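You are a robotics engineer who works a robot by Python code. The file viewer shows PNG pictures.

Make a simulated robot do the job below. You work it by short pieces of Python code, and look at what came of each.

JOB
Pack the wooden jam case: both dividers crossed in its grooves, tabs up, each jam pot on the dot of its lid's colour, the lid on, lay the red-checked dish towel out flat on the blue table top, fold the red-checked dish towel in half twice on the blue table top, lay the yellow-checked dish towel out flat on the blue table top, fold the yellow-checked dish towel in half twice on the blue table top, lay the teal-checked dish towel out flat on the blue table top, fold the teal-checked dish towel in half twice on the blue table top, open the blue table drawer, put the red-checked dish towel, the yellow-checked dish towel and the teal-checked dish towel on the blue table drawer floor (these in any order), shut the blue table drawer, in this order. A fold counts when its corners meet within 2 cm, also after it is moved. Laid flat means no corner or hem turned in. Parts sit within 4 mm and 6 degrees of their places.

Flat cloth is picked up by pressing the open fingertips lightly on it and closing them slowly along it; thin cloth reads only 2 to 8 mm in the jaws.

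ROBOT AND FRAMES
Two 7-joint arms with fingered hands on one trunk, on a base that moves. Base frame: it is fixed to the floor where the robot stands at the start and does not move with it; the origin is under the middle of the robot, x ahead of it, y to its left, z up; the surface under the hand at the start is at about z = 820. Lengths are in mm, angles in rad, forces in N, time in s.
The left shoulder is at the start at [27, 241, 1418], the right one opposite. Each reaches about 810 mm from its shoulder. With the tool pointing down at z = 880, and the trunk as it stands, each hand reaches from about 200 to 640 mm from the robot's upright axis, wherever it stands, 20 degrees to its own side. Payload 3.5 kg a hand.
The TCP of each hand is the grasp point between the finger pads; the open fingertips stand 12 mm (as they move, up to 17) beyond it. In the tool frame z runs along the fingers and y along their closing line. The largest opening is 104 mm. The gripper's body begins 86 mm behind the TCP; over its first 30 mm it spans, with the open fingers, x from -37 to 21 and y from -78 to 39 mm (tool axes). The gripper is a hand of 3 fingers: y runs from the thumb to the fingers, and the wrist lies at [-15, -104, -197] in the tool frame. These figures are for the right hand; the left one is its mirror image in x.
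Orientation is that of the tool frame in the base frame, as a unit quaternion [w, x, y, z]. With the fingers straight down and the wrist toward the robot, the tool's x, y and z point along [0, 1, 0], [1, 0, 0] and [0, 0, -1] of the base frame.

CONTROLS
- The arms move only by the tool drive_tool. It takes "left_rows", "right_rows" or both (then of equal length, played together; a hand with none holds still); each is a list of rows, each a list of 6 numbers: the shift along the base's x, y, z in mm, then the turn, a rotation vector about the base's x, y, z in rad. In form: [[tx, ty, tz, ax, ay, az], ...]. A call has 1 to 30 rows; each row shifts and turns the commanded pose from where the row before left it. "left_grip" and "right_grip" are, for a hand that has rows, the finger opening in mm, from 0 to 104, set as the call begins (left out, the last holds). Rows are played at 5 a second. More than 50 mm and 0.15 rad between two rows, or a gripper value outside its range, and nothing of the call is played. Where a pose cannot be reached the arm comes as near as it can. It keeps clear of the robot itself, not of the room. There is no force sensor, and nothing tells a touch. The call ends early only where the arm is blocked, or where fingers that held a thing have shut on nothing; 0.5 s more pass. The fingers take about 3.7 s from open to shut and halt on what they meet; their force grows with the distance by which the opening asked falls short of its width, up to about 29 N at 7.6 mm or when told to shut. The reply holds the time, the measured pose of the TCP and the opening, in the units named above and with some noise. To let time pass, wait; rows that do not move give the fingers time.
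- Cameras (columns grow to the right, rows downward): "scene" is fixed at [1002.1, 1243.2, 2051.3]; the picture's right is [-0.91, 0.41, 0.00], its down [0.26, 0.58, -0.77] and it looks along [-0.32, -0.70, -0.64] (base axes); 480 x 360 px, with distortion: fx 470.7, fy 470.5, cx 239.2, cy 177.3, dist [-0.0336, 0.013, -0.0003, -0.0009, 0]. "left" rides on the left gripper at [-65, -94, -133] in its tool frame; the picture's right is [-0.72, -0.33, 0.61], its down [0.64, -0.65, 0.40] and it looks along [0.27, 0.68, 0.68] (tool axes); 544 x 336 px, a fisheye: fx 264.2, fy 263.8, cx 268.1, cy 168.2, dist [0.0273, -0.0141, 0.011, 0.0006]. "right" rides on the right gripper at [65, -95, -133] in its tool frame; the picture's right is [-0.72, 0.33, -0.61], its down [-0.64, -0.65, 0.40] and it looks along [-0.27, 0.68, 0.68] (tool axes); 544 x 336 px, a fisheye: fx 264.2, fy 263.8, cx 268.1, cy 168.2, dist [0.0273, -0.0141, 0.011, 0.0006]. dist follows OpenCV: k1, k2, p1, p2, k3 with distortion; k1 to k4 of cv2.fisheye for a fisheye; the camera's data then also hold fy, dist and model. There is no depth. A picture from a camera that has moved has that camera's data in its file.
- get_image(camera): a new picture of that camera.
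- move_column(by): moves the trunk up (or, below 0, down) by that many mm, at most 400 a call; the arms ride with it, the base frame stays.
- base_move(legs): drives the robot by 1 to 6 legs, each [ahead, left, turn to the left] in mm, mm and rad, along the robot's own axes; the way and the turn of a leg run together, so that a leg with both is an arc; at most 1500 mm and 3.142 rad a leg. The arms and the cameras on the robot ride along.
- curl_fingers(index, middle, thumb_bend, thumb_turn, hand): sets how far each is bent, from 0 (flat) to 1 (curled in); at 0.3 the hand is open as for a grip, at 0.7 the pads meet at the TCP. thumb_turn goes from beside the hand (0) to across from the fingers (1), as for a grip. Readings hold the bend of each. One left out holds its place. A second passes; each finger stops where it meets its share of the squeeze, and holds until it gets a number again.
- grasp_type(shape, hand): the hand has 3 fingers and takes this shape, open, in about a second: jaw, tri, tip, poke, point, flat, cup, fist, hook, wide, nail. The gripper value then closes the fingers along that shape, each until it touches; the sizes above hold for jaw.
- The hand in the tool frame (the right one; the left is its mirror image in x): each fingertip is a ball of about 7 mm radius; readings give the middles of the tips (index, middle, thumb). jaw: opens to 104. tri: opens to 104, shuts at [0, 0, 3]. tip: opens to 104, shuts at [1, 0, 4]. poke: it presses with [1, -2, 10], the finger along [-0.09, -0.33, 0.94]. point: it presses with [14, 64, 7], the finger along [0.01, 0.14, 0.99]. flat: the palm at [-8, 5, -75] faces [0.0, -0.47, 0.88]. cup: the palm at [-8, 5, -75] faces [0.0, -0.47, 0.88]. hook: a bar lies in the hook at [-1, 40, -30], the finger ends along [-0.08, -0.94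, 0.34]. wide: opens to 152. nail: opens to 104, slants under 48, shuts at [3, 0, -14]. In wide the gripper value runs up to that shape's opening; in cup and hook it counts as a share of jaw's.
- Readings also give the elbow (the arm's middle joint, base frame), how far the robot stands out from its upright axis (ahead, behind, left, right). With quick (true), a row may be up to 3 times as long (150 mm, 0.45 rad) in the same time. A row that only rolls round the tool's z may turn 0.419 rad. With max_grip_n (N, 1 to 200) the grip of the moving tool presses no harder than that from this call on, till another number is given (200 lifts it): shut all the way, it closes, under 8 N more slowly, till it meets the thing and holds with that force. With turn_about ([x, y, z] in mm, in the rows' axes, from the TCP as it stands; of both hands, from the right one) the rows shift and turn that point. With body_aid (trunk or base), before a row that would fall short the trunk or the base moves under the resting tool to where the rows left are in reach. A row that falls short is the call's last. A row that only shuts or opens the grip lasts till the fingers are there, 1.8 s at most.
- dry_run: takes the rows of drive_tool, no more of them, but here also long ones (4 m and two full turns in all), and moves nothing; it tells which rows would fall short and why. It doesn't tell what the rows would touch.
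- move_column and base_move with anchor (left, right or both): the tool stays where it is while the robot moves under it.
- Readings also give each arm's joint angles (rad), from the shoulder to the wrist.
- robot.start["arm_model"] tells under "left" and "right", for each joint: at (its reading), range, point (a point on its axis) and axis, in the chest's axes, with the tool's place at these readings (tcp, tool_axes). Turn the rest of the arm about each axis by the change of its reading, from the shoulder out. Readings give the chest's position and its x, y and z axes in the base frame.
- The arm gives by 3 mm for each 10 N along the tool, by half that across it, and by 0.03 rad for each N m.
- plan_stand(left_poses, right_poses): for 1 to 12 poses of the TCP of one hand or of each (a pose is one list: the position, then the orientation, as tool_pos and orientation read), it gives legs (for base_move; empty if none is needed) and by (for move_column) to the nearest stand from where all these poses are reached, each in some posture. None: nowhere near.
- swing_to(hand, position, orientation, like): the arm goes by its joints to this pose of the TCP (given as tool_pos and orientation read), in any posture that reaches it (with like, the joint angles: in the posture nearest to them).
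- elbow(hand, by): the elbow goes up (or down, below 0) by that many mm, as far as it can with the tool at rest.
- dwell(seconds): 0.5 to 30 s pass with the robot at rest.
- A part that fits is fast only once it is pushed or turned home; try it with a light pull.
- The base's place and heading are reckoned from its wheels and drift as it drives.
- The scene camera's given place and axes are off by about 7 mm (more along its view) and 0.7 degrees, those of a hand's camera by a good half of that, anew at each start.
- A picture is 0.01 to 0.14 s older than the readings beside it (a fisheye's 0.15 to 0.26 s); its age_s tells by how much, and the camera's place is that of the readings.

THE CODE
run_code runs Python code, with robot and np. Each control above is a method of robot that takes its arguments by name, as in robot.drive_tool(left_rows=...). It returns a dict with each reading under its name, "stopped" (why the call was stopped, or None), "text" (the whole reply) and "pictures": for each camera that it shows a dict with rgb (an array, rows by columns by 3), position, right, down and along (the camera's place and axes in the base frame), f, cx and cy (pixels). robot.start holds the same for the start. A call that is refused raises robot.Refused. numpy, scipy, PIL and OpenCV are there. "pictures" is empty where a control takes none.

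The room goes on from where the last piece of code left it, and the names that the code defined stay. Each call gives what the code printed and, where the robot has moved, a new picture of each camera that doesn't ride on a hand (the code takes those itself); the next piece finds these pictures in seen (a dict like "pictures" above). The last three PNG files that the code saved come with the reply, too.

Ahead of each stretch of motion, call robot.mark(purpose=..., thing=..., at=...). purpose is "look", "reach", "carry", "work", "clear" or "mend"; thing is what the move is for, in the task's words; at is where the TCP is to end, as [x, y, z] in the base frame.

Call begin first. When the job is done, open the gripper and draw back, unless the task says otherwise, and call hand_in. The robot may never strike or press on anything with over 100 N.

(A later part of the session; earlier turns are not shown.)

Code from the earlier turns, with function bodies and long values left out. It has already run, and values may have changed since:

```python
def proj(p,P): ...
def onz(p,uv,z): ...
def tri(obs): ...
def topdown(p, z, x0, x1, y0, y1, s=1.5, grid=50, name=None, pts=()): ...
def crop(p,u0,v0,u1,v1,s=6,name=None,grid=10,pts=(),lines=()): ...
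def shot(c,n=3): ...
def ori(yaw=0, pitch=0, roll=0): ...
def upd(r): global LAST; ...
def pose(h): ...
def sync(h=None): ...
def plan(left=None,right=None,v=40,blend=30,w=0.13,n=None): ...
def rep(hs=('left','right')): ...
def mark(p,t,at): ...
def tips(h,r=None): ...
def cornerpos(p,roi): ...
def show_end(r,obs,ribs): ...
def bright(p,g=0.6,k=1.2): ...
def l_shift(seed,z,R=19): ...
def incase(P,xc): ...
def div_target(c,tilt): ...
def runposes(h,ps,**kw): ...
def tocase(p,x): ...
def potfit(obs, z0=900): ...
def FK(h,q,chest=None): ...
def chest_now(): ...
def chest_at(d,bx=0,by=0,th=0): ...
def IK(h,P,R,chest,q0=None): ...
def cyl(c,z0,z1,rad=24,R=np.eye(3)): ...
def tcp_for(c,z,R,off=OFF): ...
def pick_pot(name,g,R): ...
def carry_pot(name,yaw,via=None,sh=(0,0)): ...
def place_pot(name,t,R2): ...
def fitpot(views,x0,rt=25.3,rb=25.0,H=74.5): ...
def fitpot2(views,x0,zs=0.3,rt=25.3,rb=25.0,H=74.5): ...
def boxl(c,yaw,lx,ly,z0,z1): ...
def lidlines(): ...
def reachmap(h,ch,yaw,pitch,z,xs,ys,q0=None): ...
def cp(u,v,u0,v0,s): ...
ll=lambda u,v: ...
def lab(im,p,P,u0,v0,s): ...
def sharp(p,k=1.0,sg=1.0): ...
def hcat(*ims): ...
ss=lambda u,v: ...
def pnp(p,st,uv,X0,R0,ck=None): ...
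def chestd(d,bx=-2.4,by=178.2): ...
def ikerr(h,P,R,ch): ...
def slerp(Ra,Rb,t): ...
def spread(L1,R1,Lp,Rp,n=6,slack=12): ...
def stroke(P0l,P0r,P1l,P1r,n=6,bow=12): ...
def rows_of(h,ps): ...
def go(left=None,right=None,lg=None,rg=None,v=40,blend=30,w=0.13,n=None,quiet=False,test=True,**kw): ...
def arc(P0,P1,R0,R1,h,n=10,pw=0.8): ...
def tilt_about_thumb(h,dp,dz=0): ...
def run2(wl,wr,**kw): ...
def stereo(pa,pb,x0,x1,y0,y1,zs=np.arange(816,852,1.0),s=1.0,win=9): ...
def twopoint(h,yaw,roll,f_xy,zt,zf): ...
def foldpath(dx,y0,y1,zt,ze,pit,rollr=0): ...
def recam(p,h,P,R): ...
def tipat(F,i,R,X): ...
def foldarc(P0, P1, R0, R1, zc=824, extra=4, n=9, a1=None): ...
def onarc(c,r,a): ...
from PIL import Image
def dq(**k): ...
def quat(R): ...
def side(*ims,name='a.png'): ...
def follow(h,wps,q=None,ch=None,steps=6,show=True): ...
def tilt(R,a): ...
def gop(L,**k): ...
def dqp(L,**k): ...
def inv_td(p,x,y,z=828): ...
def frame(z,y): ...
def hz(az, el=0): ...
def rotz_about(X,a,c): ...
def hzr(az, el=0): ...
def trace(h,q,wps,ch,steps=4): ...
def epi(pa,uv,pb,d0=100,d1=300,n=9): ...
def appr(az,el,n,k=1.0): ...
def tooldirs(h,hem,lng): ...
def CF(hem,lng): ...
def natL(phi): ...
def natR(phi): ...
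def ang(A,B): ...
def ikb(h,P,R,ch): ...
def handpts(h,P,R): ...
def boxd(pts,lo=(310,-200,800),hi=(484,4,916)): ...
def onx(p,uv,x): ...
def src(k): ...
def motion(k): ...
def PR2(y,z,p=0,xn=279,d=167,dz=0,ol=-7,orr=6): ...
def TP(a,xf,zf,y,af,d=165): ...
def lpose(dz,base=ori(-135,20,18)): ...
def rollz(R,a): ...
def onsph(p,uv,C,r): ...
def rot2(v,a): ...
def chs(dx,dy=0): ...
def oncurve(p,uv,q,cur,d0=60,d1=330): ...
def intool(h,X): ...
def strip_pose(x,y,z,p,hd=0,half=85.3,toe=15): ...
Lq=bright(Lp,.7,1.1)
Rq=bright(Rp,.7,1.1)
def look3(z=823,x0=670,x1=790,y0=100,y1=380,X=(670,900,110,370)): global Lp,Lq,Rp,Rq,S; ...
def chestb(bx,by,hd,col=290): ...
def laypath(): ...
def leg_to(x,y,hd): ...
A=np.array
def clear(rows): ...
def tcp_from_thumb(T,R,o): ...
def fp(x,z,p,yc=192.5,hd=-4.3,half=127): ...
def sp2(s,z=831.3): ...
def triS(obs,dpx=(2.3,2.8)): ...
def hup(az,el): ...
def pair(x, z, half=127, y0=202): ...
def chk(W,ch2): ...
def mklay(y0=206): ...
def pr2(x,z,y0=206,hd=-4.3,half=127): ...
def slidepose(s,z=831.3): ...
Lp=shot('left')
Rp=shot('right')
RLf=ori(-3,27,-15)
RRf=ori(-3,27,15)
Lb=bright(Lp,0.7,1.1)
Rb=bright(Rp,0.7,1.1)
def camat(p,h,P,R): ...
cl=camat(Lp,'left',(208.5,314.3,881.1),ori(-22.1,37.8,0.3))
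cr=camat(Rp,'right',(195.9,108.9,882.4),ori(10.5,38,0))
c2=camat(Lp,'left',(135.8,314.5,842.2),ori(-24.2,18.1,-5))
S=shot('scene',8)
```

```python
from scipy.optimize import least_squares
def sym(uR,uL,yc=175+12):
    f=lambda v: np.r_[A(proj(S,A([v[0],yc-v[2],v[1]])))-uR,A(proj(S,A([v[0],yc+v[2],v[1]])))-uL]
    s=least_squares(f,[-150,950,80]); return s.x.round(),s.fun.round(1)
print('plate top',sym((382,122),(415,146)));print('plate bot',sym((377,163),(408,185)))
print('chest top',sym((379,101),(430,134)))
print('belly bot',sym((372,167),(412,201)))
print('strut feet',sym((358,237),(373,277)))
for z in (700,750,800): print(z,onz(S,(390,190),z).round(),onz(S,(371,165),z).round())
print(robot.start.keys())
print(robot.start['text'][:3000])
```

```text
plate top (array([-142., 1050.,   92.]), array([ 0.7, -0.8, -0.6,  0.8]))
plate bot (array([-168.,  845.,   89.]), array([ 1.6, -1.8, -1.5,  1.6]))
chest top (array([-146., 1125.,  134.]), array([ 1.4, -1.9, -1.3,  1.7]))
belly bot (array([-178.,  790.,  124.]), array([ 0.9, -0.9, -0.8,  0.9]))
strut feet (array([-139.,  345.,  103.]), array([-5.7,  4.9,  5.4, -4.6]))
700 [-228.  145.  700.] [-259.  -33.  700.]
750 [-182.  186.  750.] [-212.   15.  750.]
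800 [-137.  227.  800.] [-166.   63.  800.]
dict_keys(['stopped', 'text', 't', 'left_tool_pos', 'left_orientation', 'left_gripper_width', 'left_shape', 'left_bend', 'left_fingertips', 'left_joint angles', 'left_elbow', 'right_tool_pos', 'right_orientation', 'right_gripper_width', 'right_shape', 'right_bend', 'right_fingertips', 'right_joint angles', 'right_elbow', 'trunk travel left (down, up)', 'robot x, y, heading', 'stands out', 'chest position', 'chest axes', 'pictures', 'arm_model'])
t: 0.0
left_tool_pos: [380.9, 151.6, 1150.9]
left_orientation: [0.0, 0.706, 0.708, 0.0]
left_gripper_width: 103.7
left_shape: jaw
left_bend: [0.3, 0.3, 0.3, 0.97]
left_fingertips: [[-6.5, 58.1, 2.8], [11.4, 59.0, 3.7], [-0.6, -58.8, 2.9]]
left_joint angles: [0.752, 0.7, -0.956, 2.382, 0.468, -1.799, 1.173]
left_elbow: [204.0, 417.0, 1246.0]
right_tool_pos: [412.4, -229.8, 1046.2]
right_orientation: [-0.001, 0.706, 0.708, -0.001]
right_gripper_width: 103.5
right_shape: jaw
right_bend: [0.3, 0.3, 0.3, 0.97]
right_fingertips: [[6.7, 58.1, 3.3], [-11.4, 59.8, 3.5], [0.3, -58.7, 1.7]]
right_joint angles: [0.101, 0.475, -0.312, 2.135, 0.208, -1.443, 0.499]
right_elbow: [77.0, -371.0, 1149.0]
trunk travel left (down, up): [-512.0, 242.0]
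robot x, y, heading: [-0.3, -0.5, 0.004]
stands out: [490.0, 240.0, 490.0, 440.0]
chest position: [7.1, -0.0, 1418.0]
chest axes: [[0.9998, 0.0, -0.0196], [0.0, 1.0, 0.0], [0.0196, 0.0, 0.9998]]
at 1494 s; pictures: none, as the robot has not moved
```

```python
r=upd(robot.dwell(seconds=1.5))
RLs=ori(-24,6,0); RRs=ori(16,6,0)
Lw=[(A([350,262,872.]),ori(-18,12,-5)),(A([366,258,846.]),RLs)]
Rw=[(A([340,126,872.]),ori(10,12,5)),(A([356,132,846.]),RRs)]
rows,end=plan(Lw,Rw,12,8,0.1,None); print(clear(rows),dq(left=Lw,right=Rw,v=12))
mark('reach','teal-checked dish towel',[356,132,833])
go(left=Lw,right=Rw,lg=0,rg=0,v=12,blend=8,w=0.1,max_grip_n=8)
print(tips('left').round(1),tips('right').round(1))
go(left=[(A([366,258,833.5]),RLs)],right=[(A([356,132,833.5]),RRs)],v=5)
print(tips('left').round(1),tips('right').round(1))
Lp=shot('left',4);Rp=shot('right',4)
side(crop(Lp,220,80,500,320,3,None),crop(Rp,40,80,320,320,3,None),name='a.png')
```

```text
([70, 77, 83, 83, 82, 77, 75, 74], [63, 59, 54, 47, 42, 37, 33, 31]) every row is in reach
t 1497.8 rows 8 stopped None
left [366.7 257.4 846. ] [-24.1   6.   -0. ] w 0.0 err [ 0.7 -0.6  0. ] [-0.   0.  -0.1] q [1.18, 0.3, -0.87, 1.31, 0.66, -1.11, 0.31] elb [37.0, 484.0, 977.0]
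right [356.2 132.8 845.9] [16.1  5.9  0.1] w 0.0 err [ 0.2  0.8 -0.1] [0.1 0.1 0.1] q [1.47, 0.3, -1.4, 1.31, 0.74, -1.01, 0.85] elb [62.0, -131.0, 1041.0]
[[368.  249.9 842.3]
 [372.8 266.6 843.4]
 [361.1 259.4 842.9]] [[355.9 139.2 842. ]
 [361.6 122.4 843.2]
 [348.9 129.9 842. ]]
t 1499.1 rows 4 stopped None
left [366.  257.7 834.7] [-24.    6.1  -0. ] w 0.0 err [ 0.  -0.3  1.2] [-0.1 -0.1  0. ] q [1.18, 0.31, -0.9, 1.3, 0.66, -1.08, 0.32] elb [35.0, 485.0, 975.0]
right [356.  132.4 834.9] [16.1  6.   0.2] w 0.0 err [0.  0.4 1.4] [0.2 0.1 0.1] q [1.45, 0.3, -1.41, 1.29, 0.72, -0.99, 0.85] elb [60.0, -130.0, 1035.0]
[[367.3 250.2 831. ]
 [370.7 266.5 831.6]
 [362.8 259.9 832.5]] [[354.2 137.5 831. ]
 [360.  121.5 831.9]
 [349.3 128.5 830.4]]
at 1499 s; pictures: scene, a.png
```

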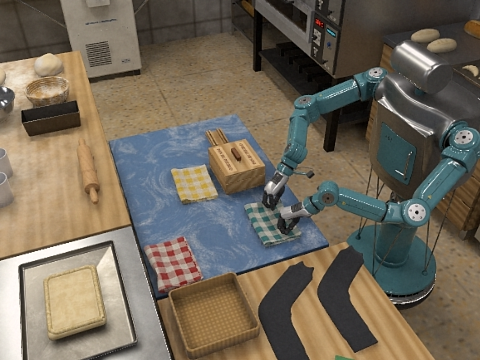

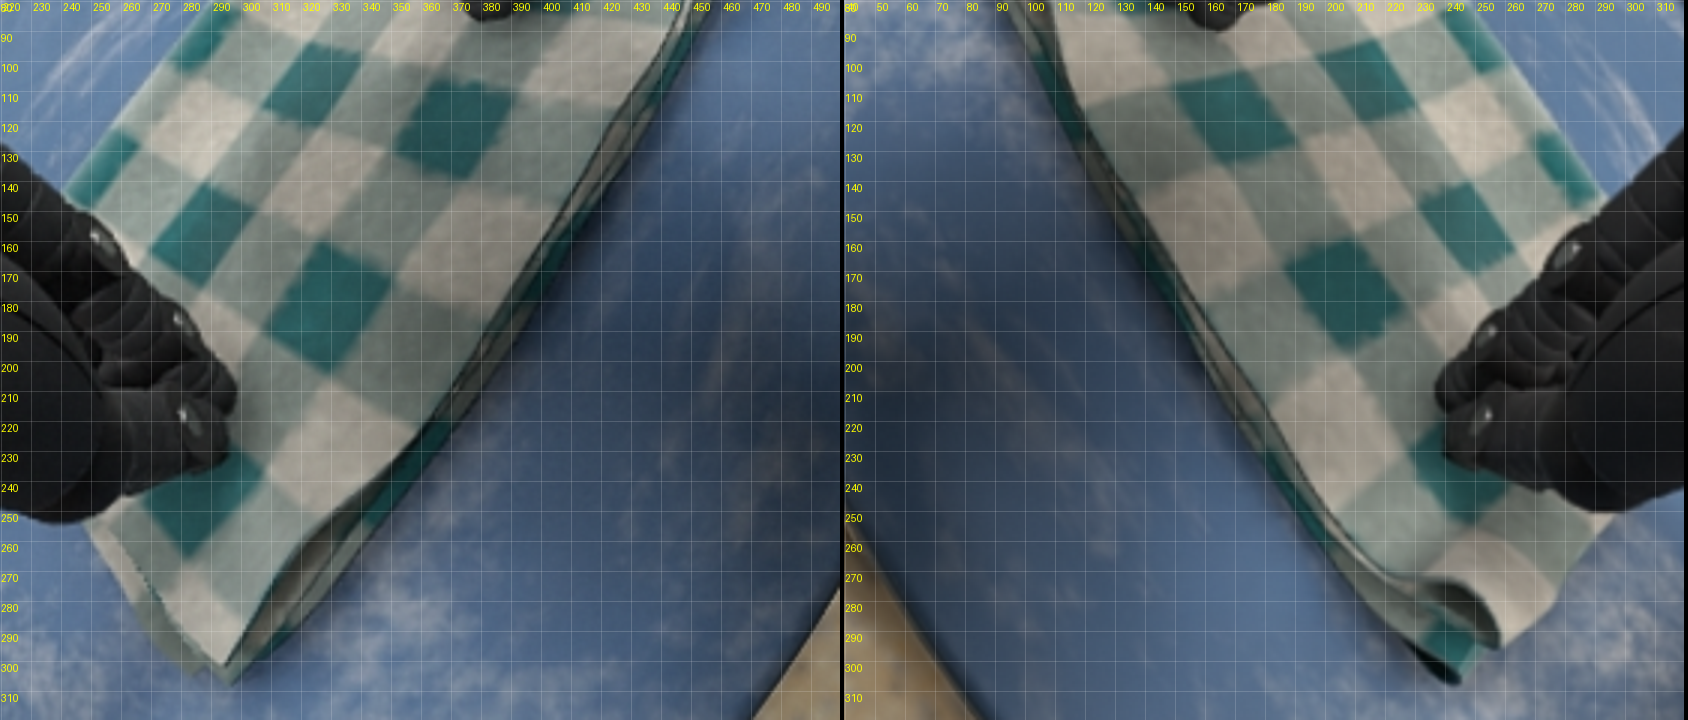

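```python
Lp0,Rp0=Lp,Rp
mark('carry','teal-checked dish towel',[262,99,833])
RLs2=ori(-21.5,6,0); RRs2=ori(18.5,6,0)
go(left=[(A([296,228,832.8]),RLs2)],right=[(A([291.5,101.7,832.8]),RRs2)],v=9)
Lp=shot('left',4);Rp=shot('right',4)
side(crop(Lp,220,80,500,320,3,None),crop(Rp,40,80,320,320,3,None),name='a.png')
side(topdown(Lp,822,200,400,20,320,2.5),topdown(Rp,822,200,400,20,320,2.5),name='b.png')
```

```text
t 1501.7 rows 10 stopped None
left [297.1 228.  834.4] [-21.5   6.3   0. ] w 0.0 err [1.1 0.  1.6] [-0.1 -0.3  0. ] q [1.05, 0.35, -0.92, 1.64, 0.48, -1.26, 0.58] elb [13.0, 496.0, 946.0]
right [291.6 102.1 834.2] [18.5  6.2 -0. ] w 0.0 err [0.1 0.4 1.4] [ 0.  -0.2  0. ] q [1.4, 0.52, -1.43, 1.69, 0.65, -1.08, 0.97] elb [36.0, -193.0, 1029.0]
at 1502 s; pictures: scene, a.png, b.png
```

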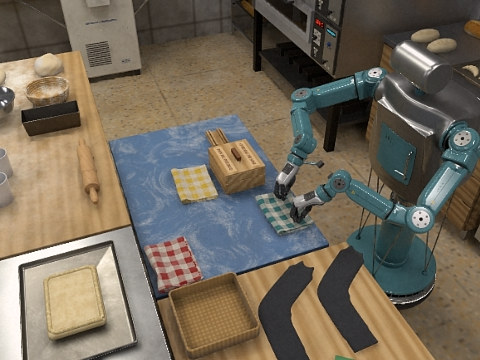

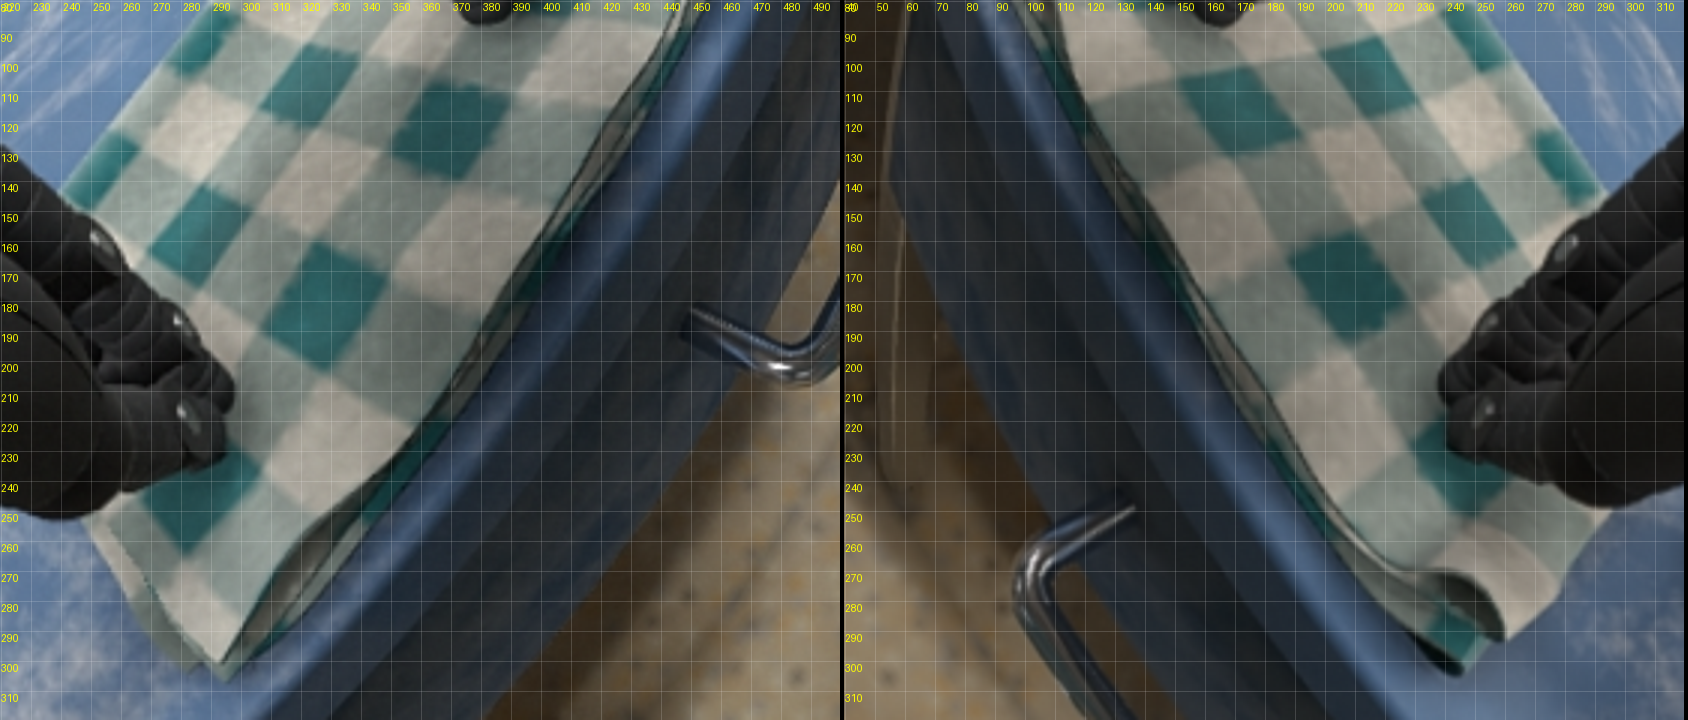

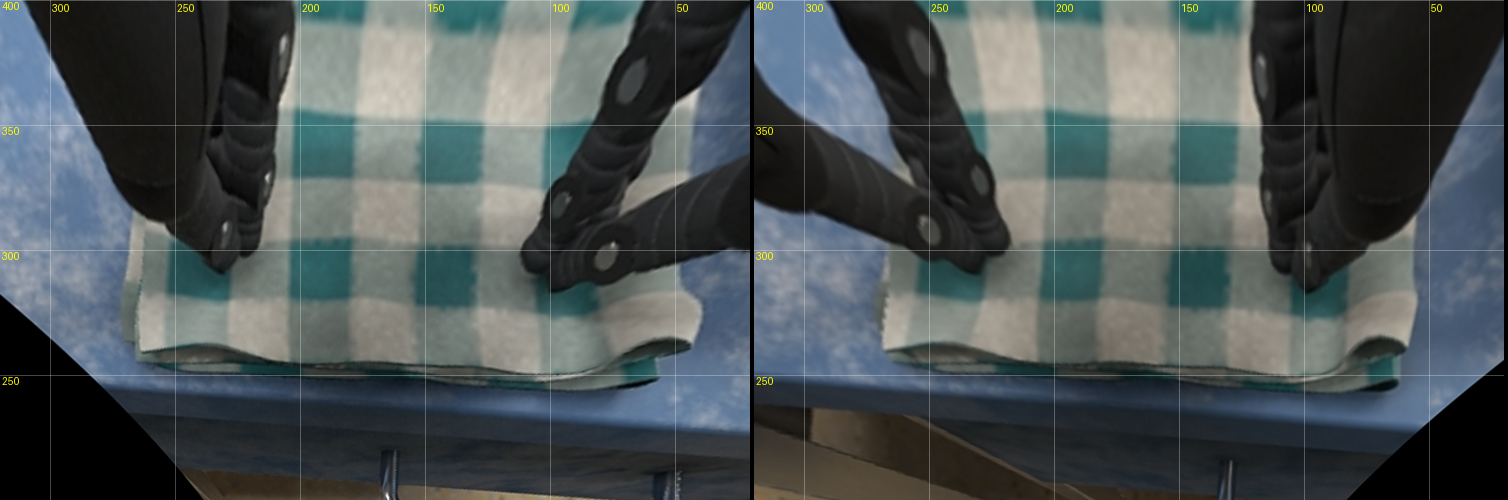

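```python
go(left=[(A([263.3,229,832.8]),ori(-22.3,6,0))],right=[(A([256.5,103,832.8]),ori(17.7,6,0))],v=8)
mark('clear','teal-checked dish towel',[262,100,880])
go(left=[(A([263.3,231,852]),ori(-22,6,0)),(A([266,250,885]),ori(-20,8,0))],right=[(A([256.5,102,852]),ori(17,6,0)),(A([258,95,885]),ori(14,8,0))],v=14,blend=6)
Lp=shot('left',4);Rp=shot('right',4);S=shot('scene',6)
side(crop(Lp,220,80,544,336,3,None),crop(Rp,0,80,320,336,3,None),name='a.png')
topdown(S,822,150,900,-300,450,1.6,name='t.png')
```

```text
t 1503.3 rows 6 stopped None
left [263.9 228.7 834.5] [-22.2   6.1   0. ] w 0.0 err [ 0.6 -0.3  1.7] [-0.  -0.1  0.1] q [1.0, 0.39, -0.92, 1.79, 0.46, -1.32, 0.63] elb [-0.0, 508.0, 936.0]
right [256.9 103.1 834.3] [18.   6.2 -0. ] w 0.0 err [0.4 0.1 1.5] [ 0.1 -0.2  0.3] q [1.37, 0.56, -1.42, 1.84, 0.58, -1.16, 1.06] elb [26.9, -205.0, 1023.0]
t 1504.9 rows 6 stopped None
left [266.6 249.8 884.2] [-19.9   7.9  -0.1] w 0.0 err [ 0.6 -0.2 -0.8] [-0.1  0.1  0.1] q [1.06, 0.44, -0.87, 1.89, 0.52, -1.42, 0.66] elb [8.0, 524.0, 955.0]
right [258.2  95.1 885.3] [14.1  7.9 -0.2] w 0.0 err [0.2 0.1 0.3] [-0.3  0.   0.1] q [1.45, 0.58, -1.38, 1.92, 0.63, -1.29, 1.11] elb [32.0, -210.0, 1046.0]
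at 1505 s; pictures: scene, a.png, t.png
```

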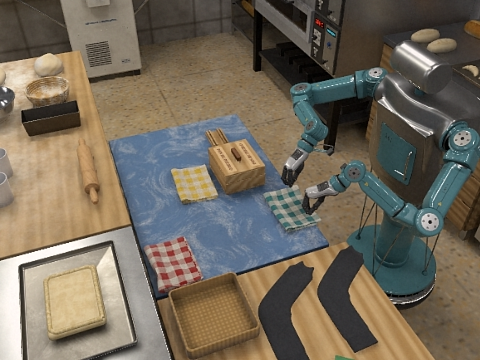

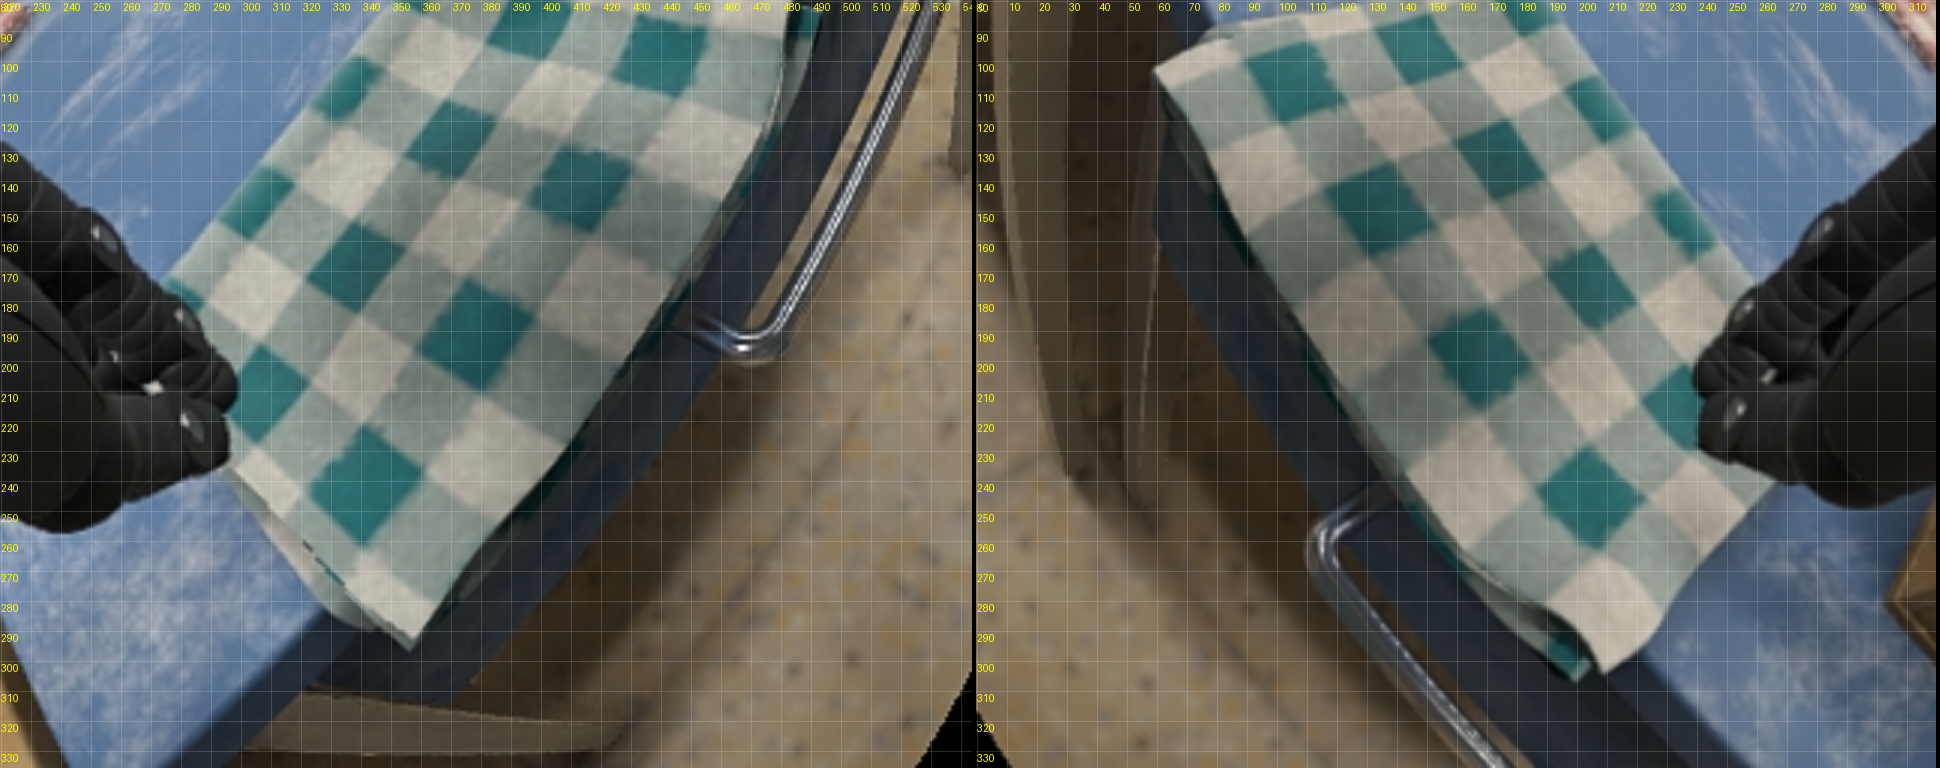

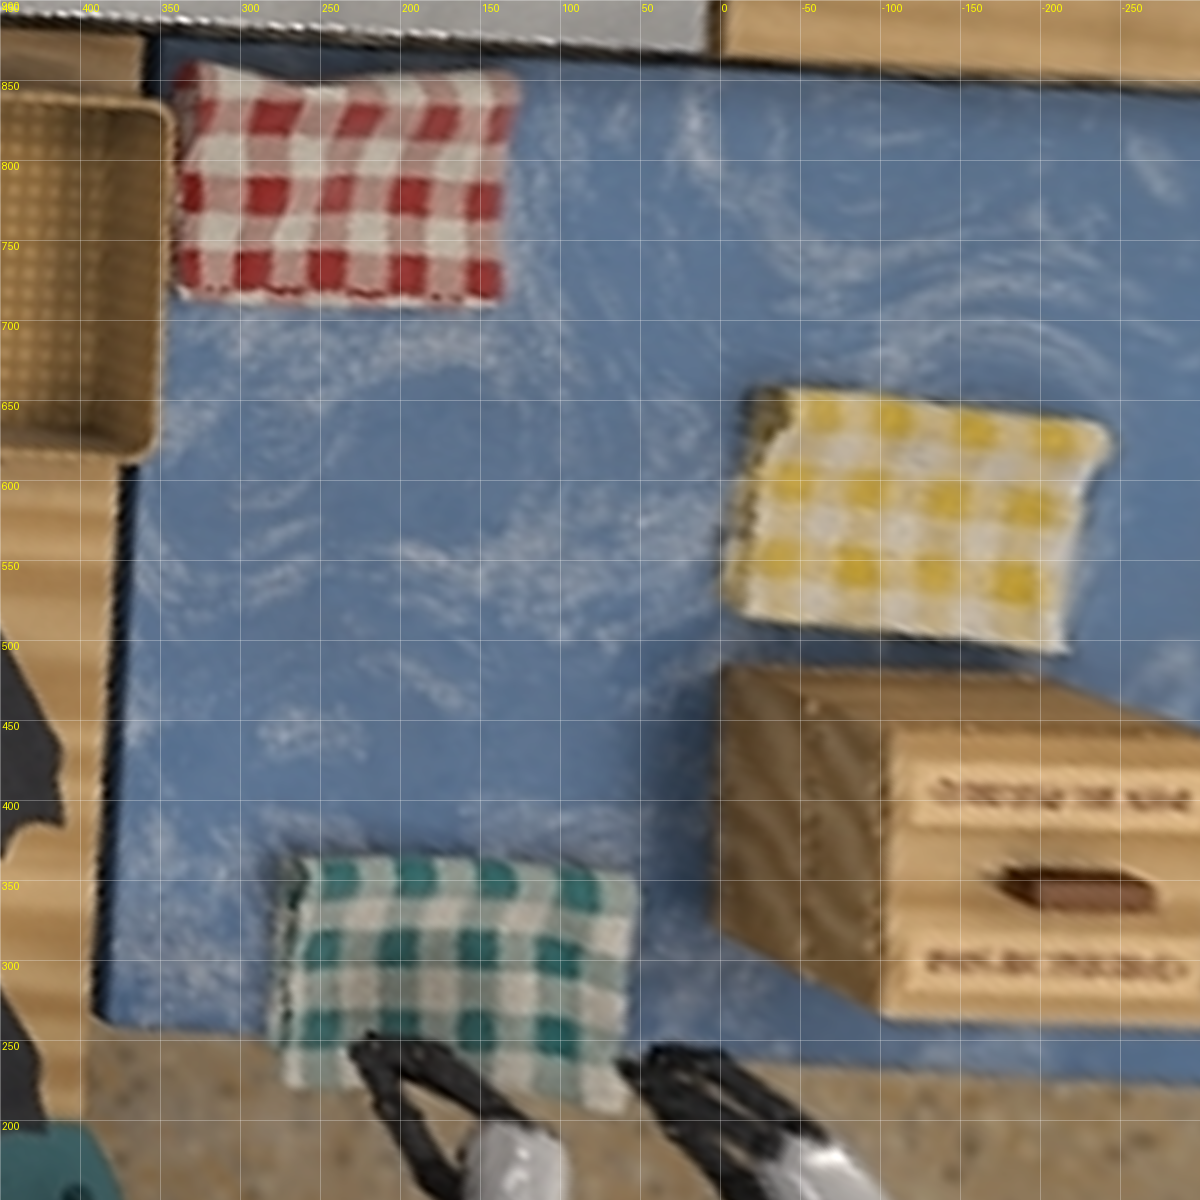

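```python
def wrist(h,P,R): return A(P)+R@A([-15 if h=='right' else 15,-104,-197.])
def segpts(a,b,n=12): return np.array([A(a)*(1-s)+A(b)*s for s in np.linspace(0,1,n)])
def armcase(P,R,el): return round(boxd(segpts(el,wrist('right',P,R)),hi=(484,4,933))-55)
Lw=[(A([330,268,885.]),ori(-16,14,0)),(A([455,265,875.]),ori(-10,20,0))]
Rw=[(A([275,70,935.]),ori(14,4,0)),(A([295,20,968.]),ori(14,0,0))]
print(dq(left=Lw,right=Rw,v=35))
ql=follow('left',Lw);qr=follow('right',Rw)
DB=A([280.,-45,0]); ch=chest_now(); ch2=(ch[0]+DB,ch[1])
print([round(boxd(handpts('right',Rw[-1][0]+DB*s,Rw[-1][1]),hi=(484,4,933))) for s in np.linspace(0,1,8)])
WL=[(Lw[-1][0]+DB,Lw[-1][1]),(A([750,222,833.]),ori(-10,20,0)),(A([590,190,833.]),ori(-12,14,0)),(A([428,160,833.]),ori(-13.3,8,0)),(A([430,330,900.]),ori(-20,8,0))]
for o in trace('left',ql,WL,ch2): print('L',o[0].round(2),round(o[1],1),o[2].round())
WR=[(Rw[-1][0]+DB,Rw[-1][1]),(A([578,-80,880.]),ori(14,0,0)),(A([578,-80,833.]),ori(14,0,0)),(A([595,60,833.]),ori(15,0,0)),(A([612,205,833.]),ori(16,0,0))]
for w,o in zip(WR[1:],trace('right',qr,WR,ch2)): print('R',o[0].round(2),round(o[1],1),o[2].round(),round(boxd(handpts('right',*w))),armcase(*w,o[2]))
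```

```text
every row is in reach
   [330. 268. 885.] [ 1.08  0.43 -0.85  1.7   0.44 -1.23  0.63] 0.0 [ 13. 519. 959.]
   [455. 265. 875.] [ 1.26  0.18 -0.86  1.03  0.35 -0.86  0.56] 0.0 [ 53. 446. 993.]
   [275.  70. 935.] [ 1.57  0.61 -1.31  1.84  0.86 -1.33  0.97] 0.0 [  36. -218. 1078.]
   [295.  20. 968.] [ 1.64  0.67 -1.25  1.71  1.06 -1.34  0.76] 0.0 [  29. -234. 1100.]
[35, 35, 35, 35, 35, 35, 48, 81]
L [ 1.26  0.11 -0.87  0.8   0.35 -0.68  0.52] 0.0 [334. 380. 993.]
L [ 0.97  0.33 -0.9   1.69  0.22 -1.24  0.76] 0.0 [278. 446. 926.]
L [ 0.79  0.34 -1.02  2.2   0.09 -1.68  0.91] 0.0 [237. 447. 890.]
L [ 0.7   0.96 -0.54  2.44  0.73 -1.4   0.7 ] 0.0 [175. 608. 974.]
R [ 1.46  0.81 -1.3   1.71  0.98 -1.12  0.69] 0.0 [ 276. -311. 1063.] 45 83
R [ 1.38  0.8  -1.33  1.67  0.9  -1.03  0.71] 0.0 [ 273. -308. 1043.] 14 42
R [ 1.43  0.41 -1.37  1.48  0.78 -1.14  0.86] 0.0 [ 331. -206. 1032.] 45 42
R [ 1.48 -0.08 -1.41  0.96  0.76 -1.09  0.86] 0.0 [ 346.  -61. 1045.] 157 52
at 1505 s; pictures: scene
```

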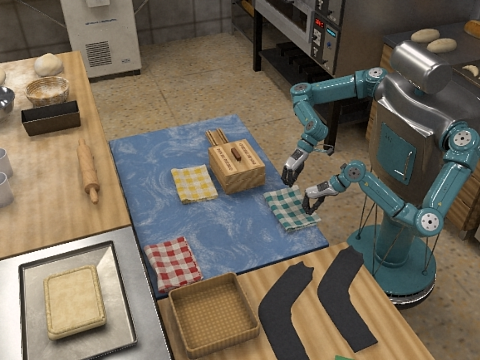

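```python
mark('reach','red-checked dish towel',[750,222,833])
go(left=Lw,right=Rw,v=35,blend=15,quiet=True)
r=upd(robot.elbow(hand='left',by=70)); sync()
r=upd(robot.base_move(legs=[[280,-45,0]])); print(r['stopped'],r['robot x, y, heading']); sync(); rep()
Lp=shot('left',4);Rp=shot('right',4)
side(topdown(Lp,826,640,900,60,380,2.3),topdown(Rp,826,440,760,-300,40,2.3),name='a.png')
side(Image.fromarray(Lp['rgb']),Image.fromarray(Rp['rgb']),name='b.png')
```

```text
None [-27.1, 132.3, -0.007]
left [735.2 218.9 874.5] [-9.9 20.  -0.1] w 0.0 err [0. 0. 0.] [0. 0. 0.] q [1.54, 0.29, -1.5, 1.02, 0.61, -0.7, 0.97] elb [351.0, 427.0, 1060.0]
right [574.6 -25.4 967.6] [14.   0.2  0.1] w 0.0 err [0. 0. 0.] [0. 0. 0.] q [1.64, 0.67, -1.26, 1.72, 1.06, -1.33, 0.77] elb [308.0, -280.0, 1101.0]
at 1511 s; pictures: scene, a.png, b.png
```

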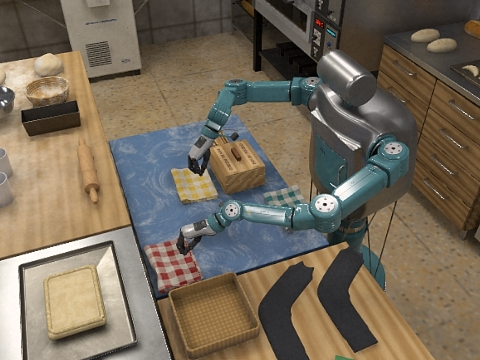

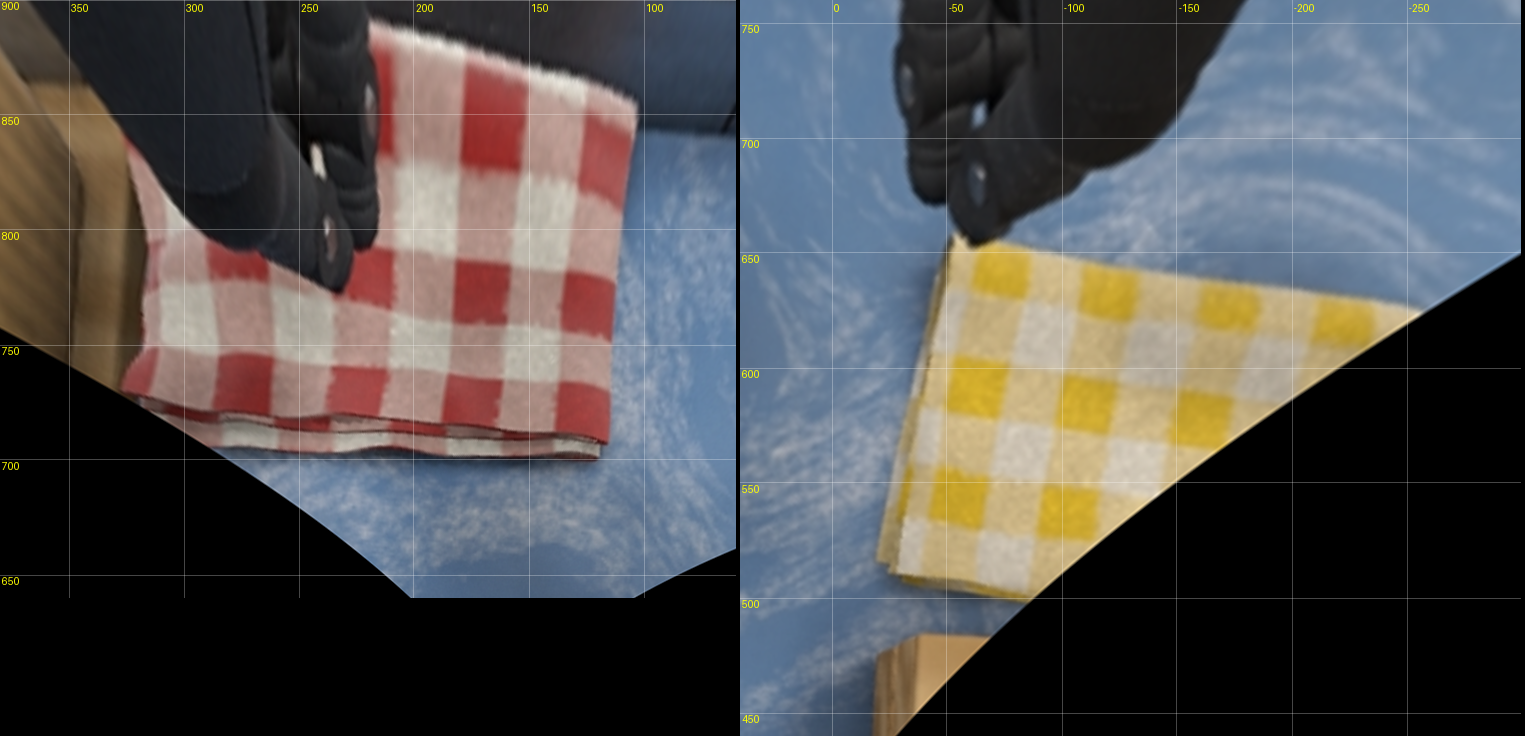

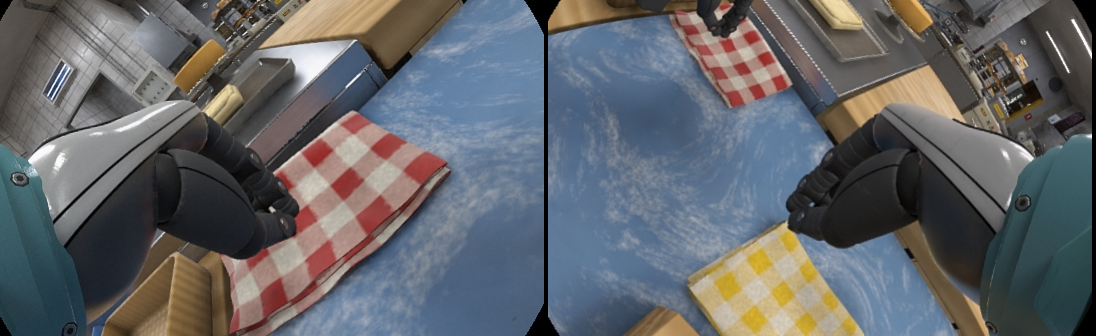

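```python
R0=ori(-10,18,0)
go(left=[(A([752,221,848.]),R0)],v=14,quiet=True)
go(left=[(A([752,221,833.3]),R0)],v=6)
print(tips('left').round(1))
Lp0=shot('left',4)
mark('carry','red-checked dish towel',[425,164,833])
go(left=[(A([600,190,833.]),ori(-11,14,0))],v=13)
Lp=shot('left',4);Rp=shot('right',4)
side(crop(Lp0,200,60,500,336,2,None),crop(Lp,200,60,500,336,2,None),name='a.png')
side(topdown(Lp,826,480,760,40,340,2.3),topdown(Rp,826,480,760,40,340,2.3),name='b.png')
```

```text
t 1513.3 rows 4 stopped None
left [751.8 220.6 834.1] [-10.1  18.1   0.1] w 0.0 err [-0.2 -0.4  0.8] [ 0.1 -0.1 -0.1] q [1.5, 0.16, -1.5, 0.72, 0.73, -0.56, 0.81] elb [353.0, 388.0, 1045.9]
[[754.7 212.9 831.5]
 [756.8 230.6 830.3]
 [749.3 221.6 830.7]]
t 1516.4 rows 14 stopped None
left [599.5 190.2 834.1] [-10.9  14.2   0.2] w 0.0 err [-0.5  0.2  1.1] [ 0.2 -0.2  0.1] q [1.42, 0.47, -1.52, 1.65, 0.42, -1.08, 1.25] elb [327.0, 479.0, 1031.0]
at 1516 s; pictures: scene, a.png, b.png
```

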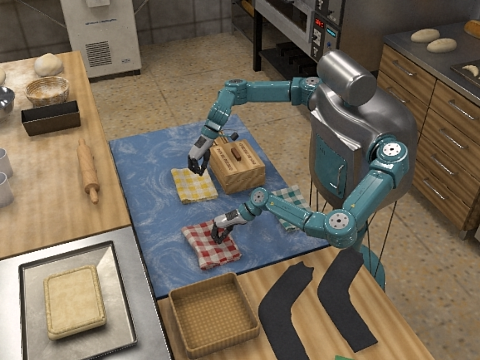

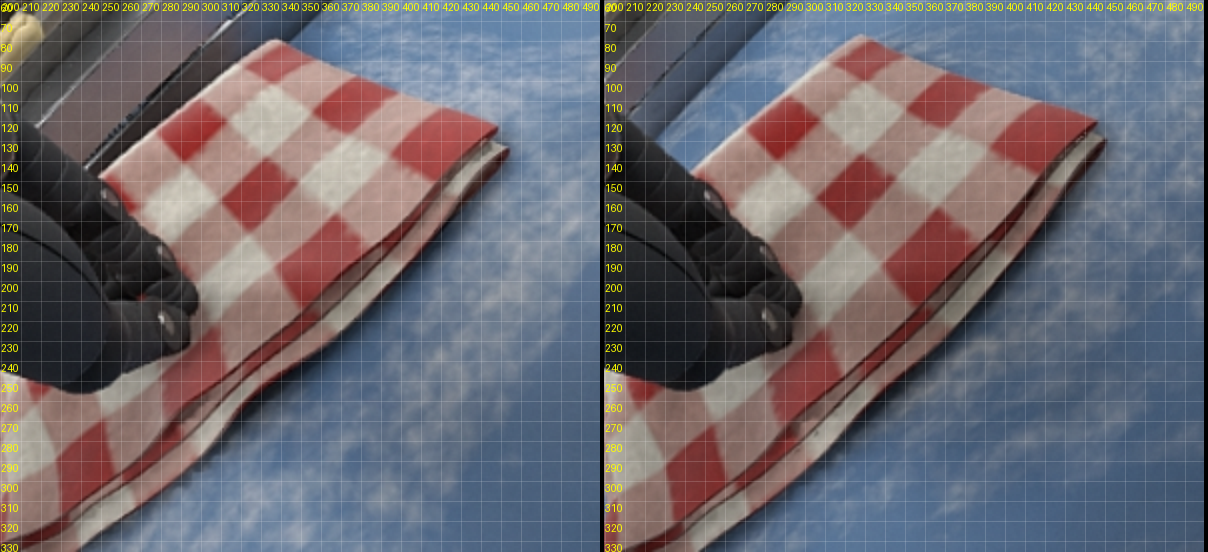

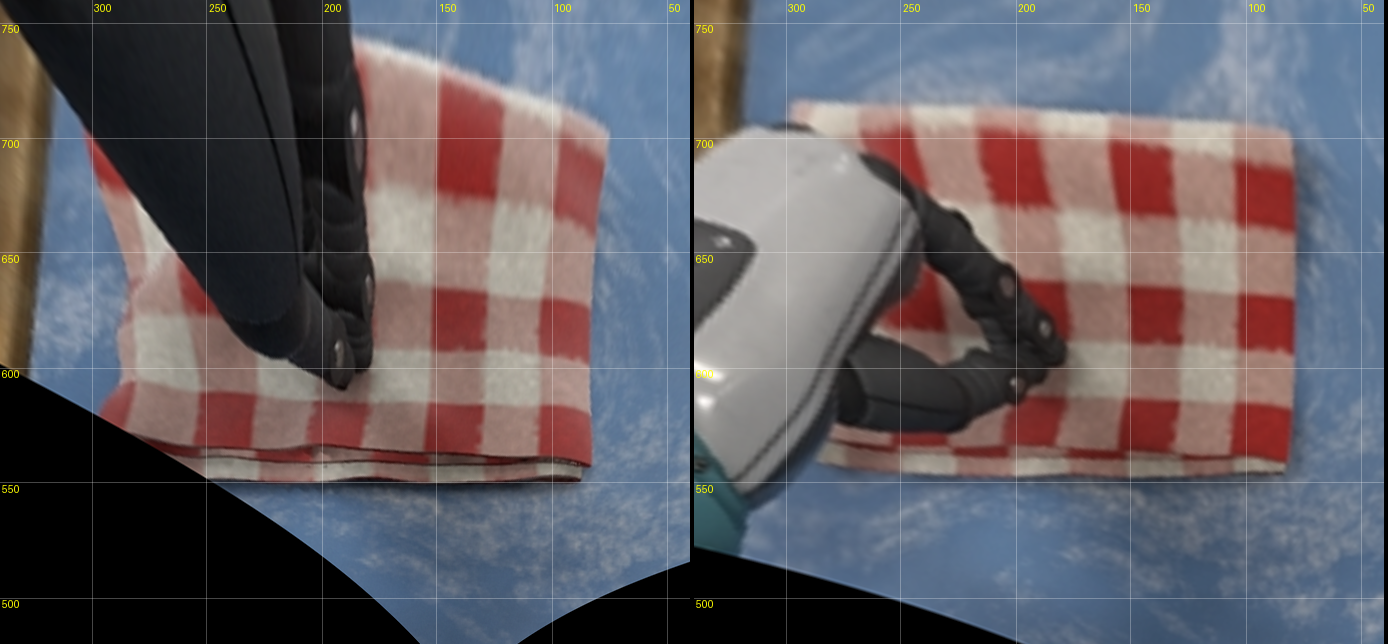

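```python
RY=ori(20,0,0)
Lw=[(A([510,176,833.]),ori(-13,11,0)),(A([423,163,833.]),ori(-14.5,8,0))]
Rw=[(A([586,-60,915.]),ori(18,0,0)),(A([586,-82,850.]),RY)]
rows,end=plan(Lw,Rw,13,10,0.13,None); print(clear(rows))
go(left=Lw,right=Rw,v=13,blend=10)
Lp=shot('left',4);Rp=shot('right',4)
side(topdown(Lp,824,320,600,20,320,2.3),topdown(Rp,826,460,740,-260,40,2.3,pts=tips('right')),name='b.png')
side(Image.fromarray(Lp['rgb']),Image.fromarray(Rp['rgb']),name='a.png')
```

```text
([88, 85, 84, 82, 81, 76, 72, 68, 63, 58, 54, 52, 45, 38, 32, 29], [170, 171, 173, 173, 174, 175, 178, 180, 181, 179, 175, 172, 171, 170, 171, 172])
t 1520.1 rows 16 stopped None
left [422.8 163.  834.2] [-14.7   8.1  -0.2] w 0.0 err [-0.2  0.   1.2] [-0.2 -0.1 -0.3] q [1.35, 0.51, -1.58, 2.23, 0.37, -1.53, 1.46] elb [315.0, 491.0, 1012.0]
right [586.4 -82.2 849.5] [19.8  0.1  0.1] w 0.0 err [ 0.4 -0.2 -0.5] [ 0.1 -0.1 -0.2] q [1.4, 0.79, -1.3, 1.61, 1.01, -1.01, 0.52] elb [275.0, -308.0, 1048.0]
at 1520 s; pictures: scene, b.png, a.png
```

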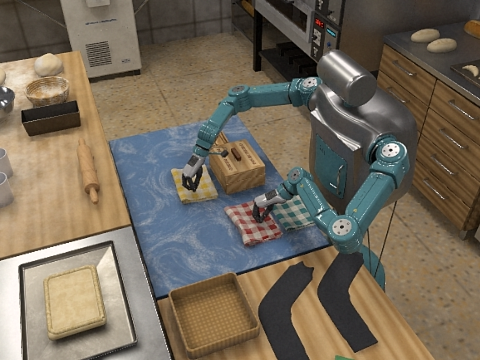

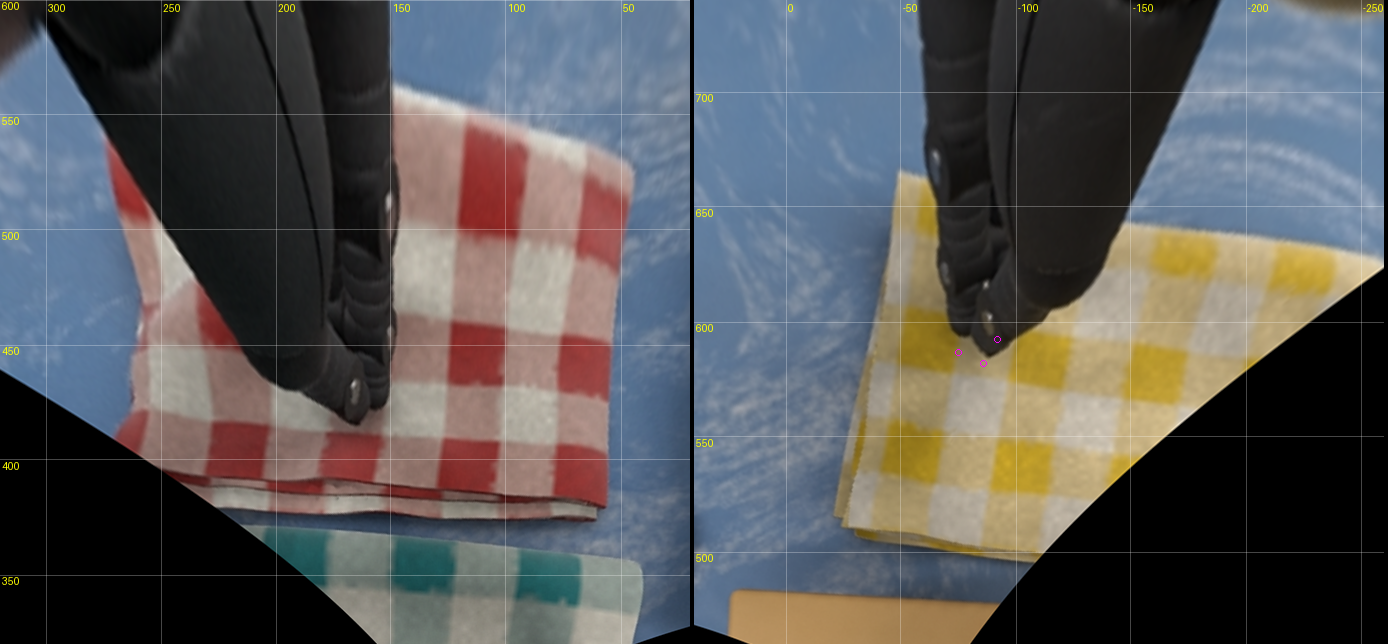

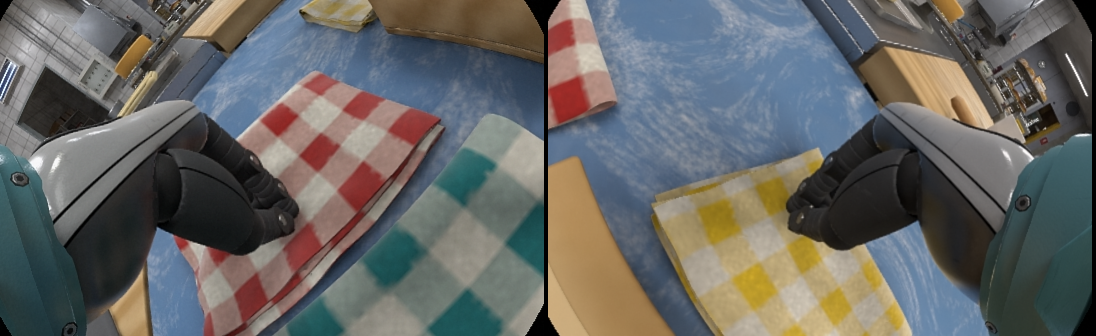

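```python
mark('carry','yellow-checked dish towel',[629,212,833])
go(left=[(A([424,166,858.]),ori(-14.5,8,0))],right=[(A([586,-82,833.2]),RY)],v=7)
print(tips('right').round(1)); Rp0=shot('right',4)
Lw=[(A([432,215,890.]),ori(-18,8,0)),(A([440,262,900.]),ori(-22,8,0))]
Rw=[(A([616,-22,833.]),ori(23,0,0)),(A([621,60,833.]),ori(24,0,0))]
rows,end=plan(Lw,Rw,12,10,0.13,None); print(clear(rows))
go(left=Lw,right=Rw,v=12,blend=10)
Lp=shot('left',4);Rp=shot('right',4)
side(crop(Rp0,0,60,340,336,2,None),crop(Rp,0,60,340,336,2,None),name='a.png')
side(topdown(Lp,824,460,740,-120,220,2.3),topdown(Rp,824,460,740,-120,220,2.3,pts=tips('right')),name='b.png')
```

```text
t 1521.6 rows 5 stopped None
left [423.5 165.9 858.8] [-14.7   8.   -0.2] w 0.0 err [-0.5 -0.1  0.8] [-0.2  0.1 -0.3] q [1.39, 0.52, -1.53, 2.26, 0.44, -1.56, 1.44] elb [318.0, 493.0, 1024.0]
right [586.1 -81.9 833.8] [20.   0.2  0.1] w 0.0 err [0.1 0.1 0.6] [ 0.2 -0.1 -0. ] q [1.39, 0.79, -1.33, 1.6, 1.0, -0.96, 0.53] elb [275.0, -307.0, 1046.0]
[[585.2 -75.4 829.4]
 [589.3 -91.8 830.1]
 [581.4 -84.1 831.6]]
([24, 25, 25, 26, 28, 31, 32, 36, 43, 52, 58, 64, 69, 72], [171, 170, 169, 168, 166, 165, 161, 156, 151, 146, 141, 136, 131, 130])
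t 1524.9 rows 14 stopped None
left [439.9 262.4 899.6] [-21.9   8.3  -0.1] w 0.0 err [-0.1  0.4 -0.4] [-0.1 -0.2  0.1] q [1.48, 0.95, -1.43, 2.38, 0.68, -1.24, 1.14] elb [254.0, 597.0, 1070.0]
right [620.9  58.9 833.8] [23.9 -0.1  0.1] w 0.0 err [-0.1 -1.1  0.8] [ 0.1  0.1 -0.1] q [1.45, 0.37, -1.37, 1.3, 0.94, -1.01, 0.57] elb [336.0, -197.0, 1039.0]
at 1525 s; pictures: scene, a.png, b.png
```

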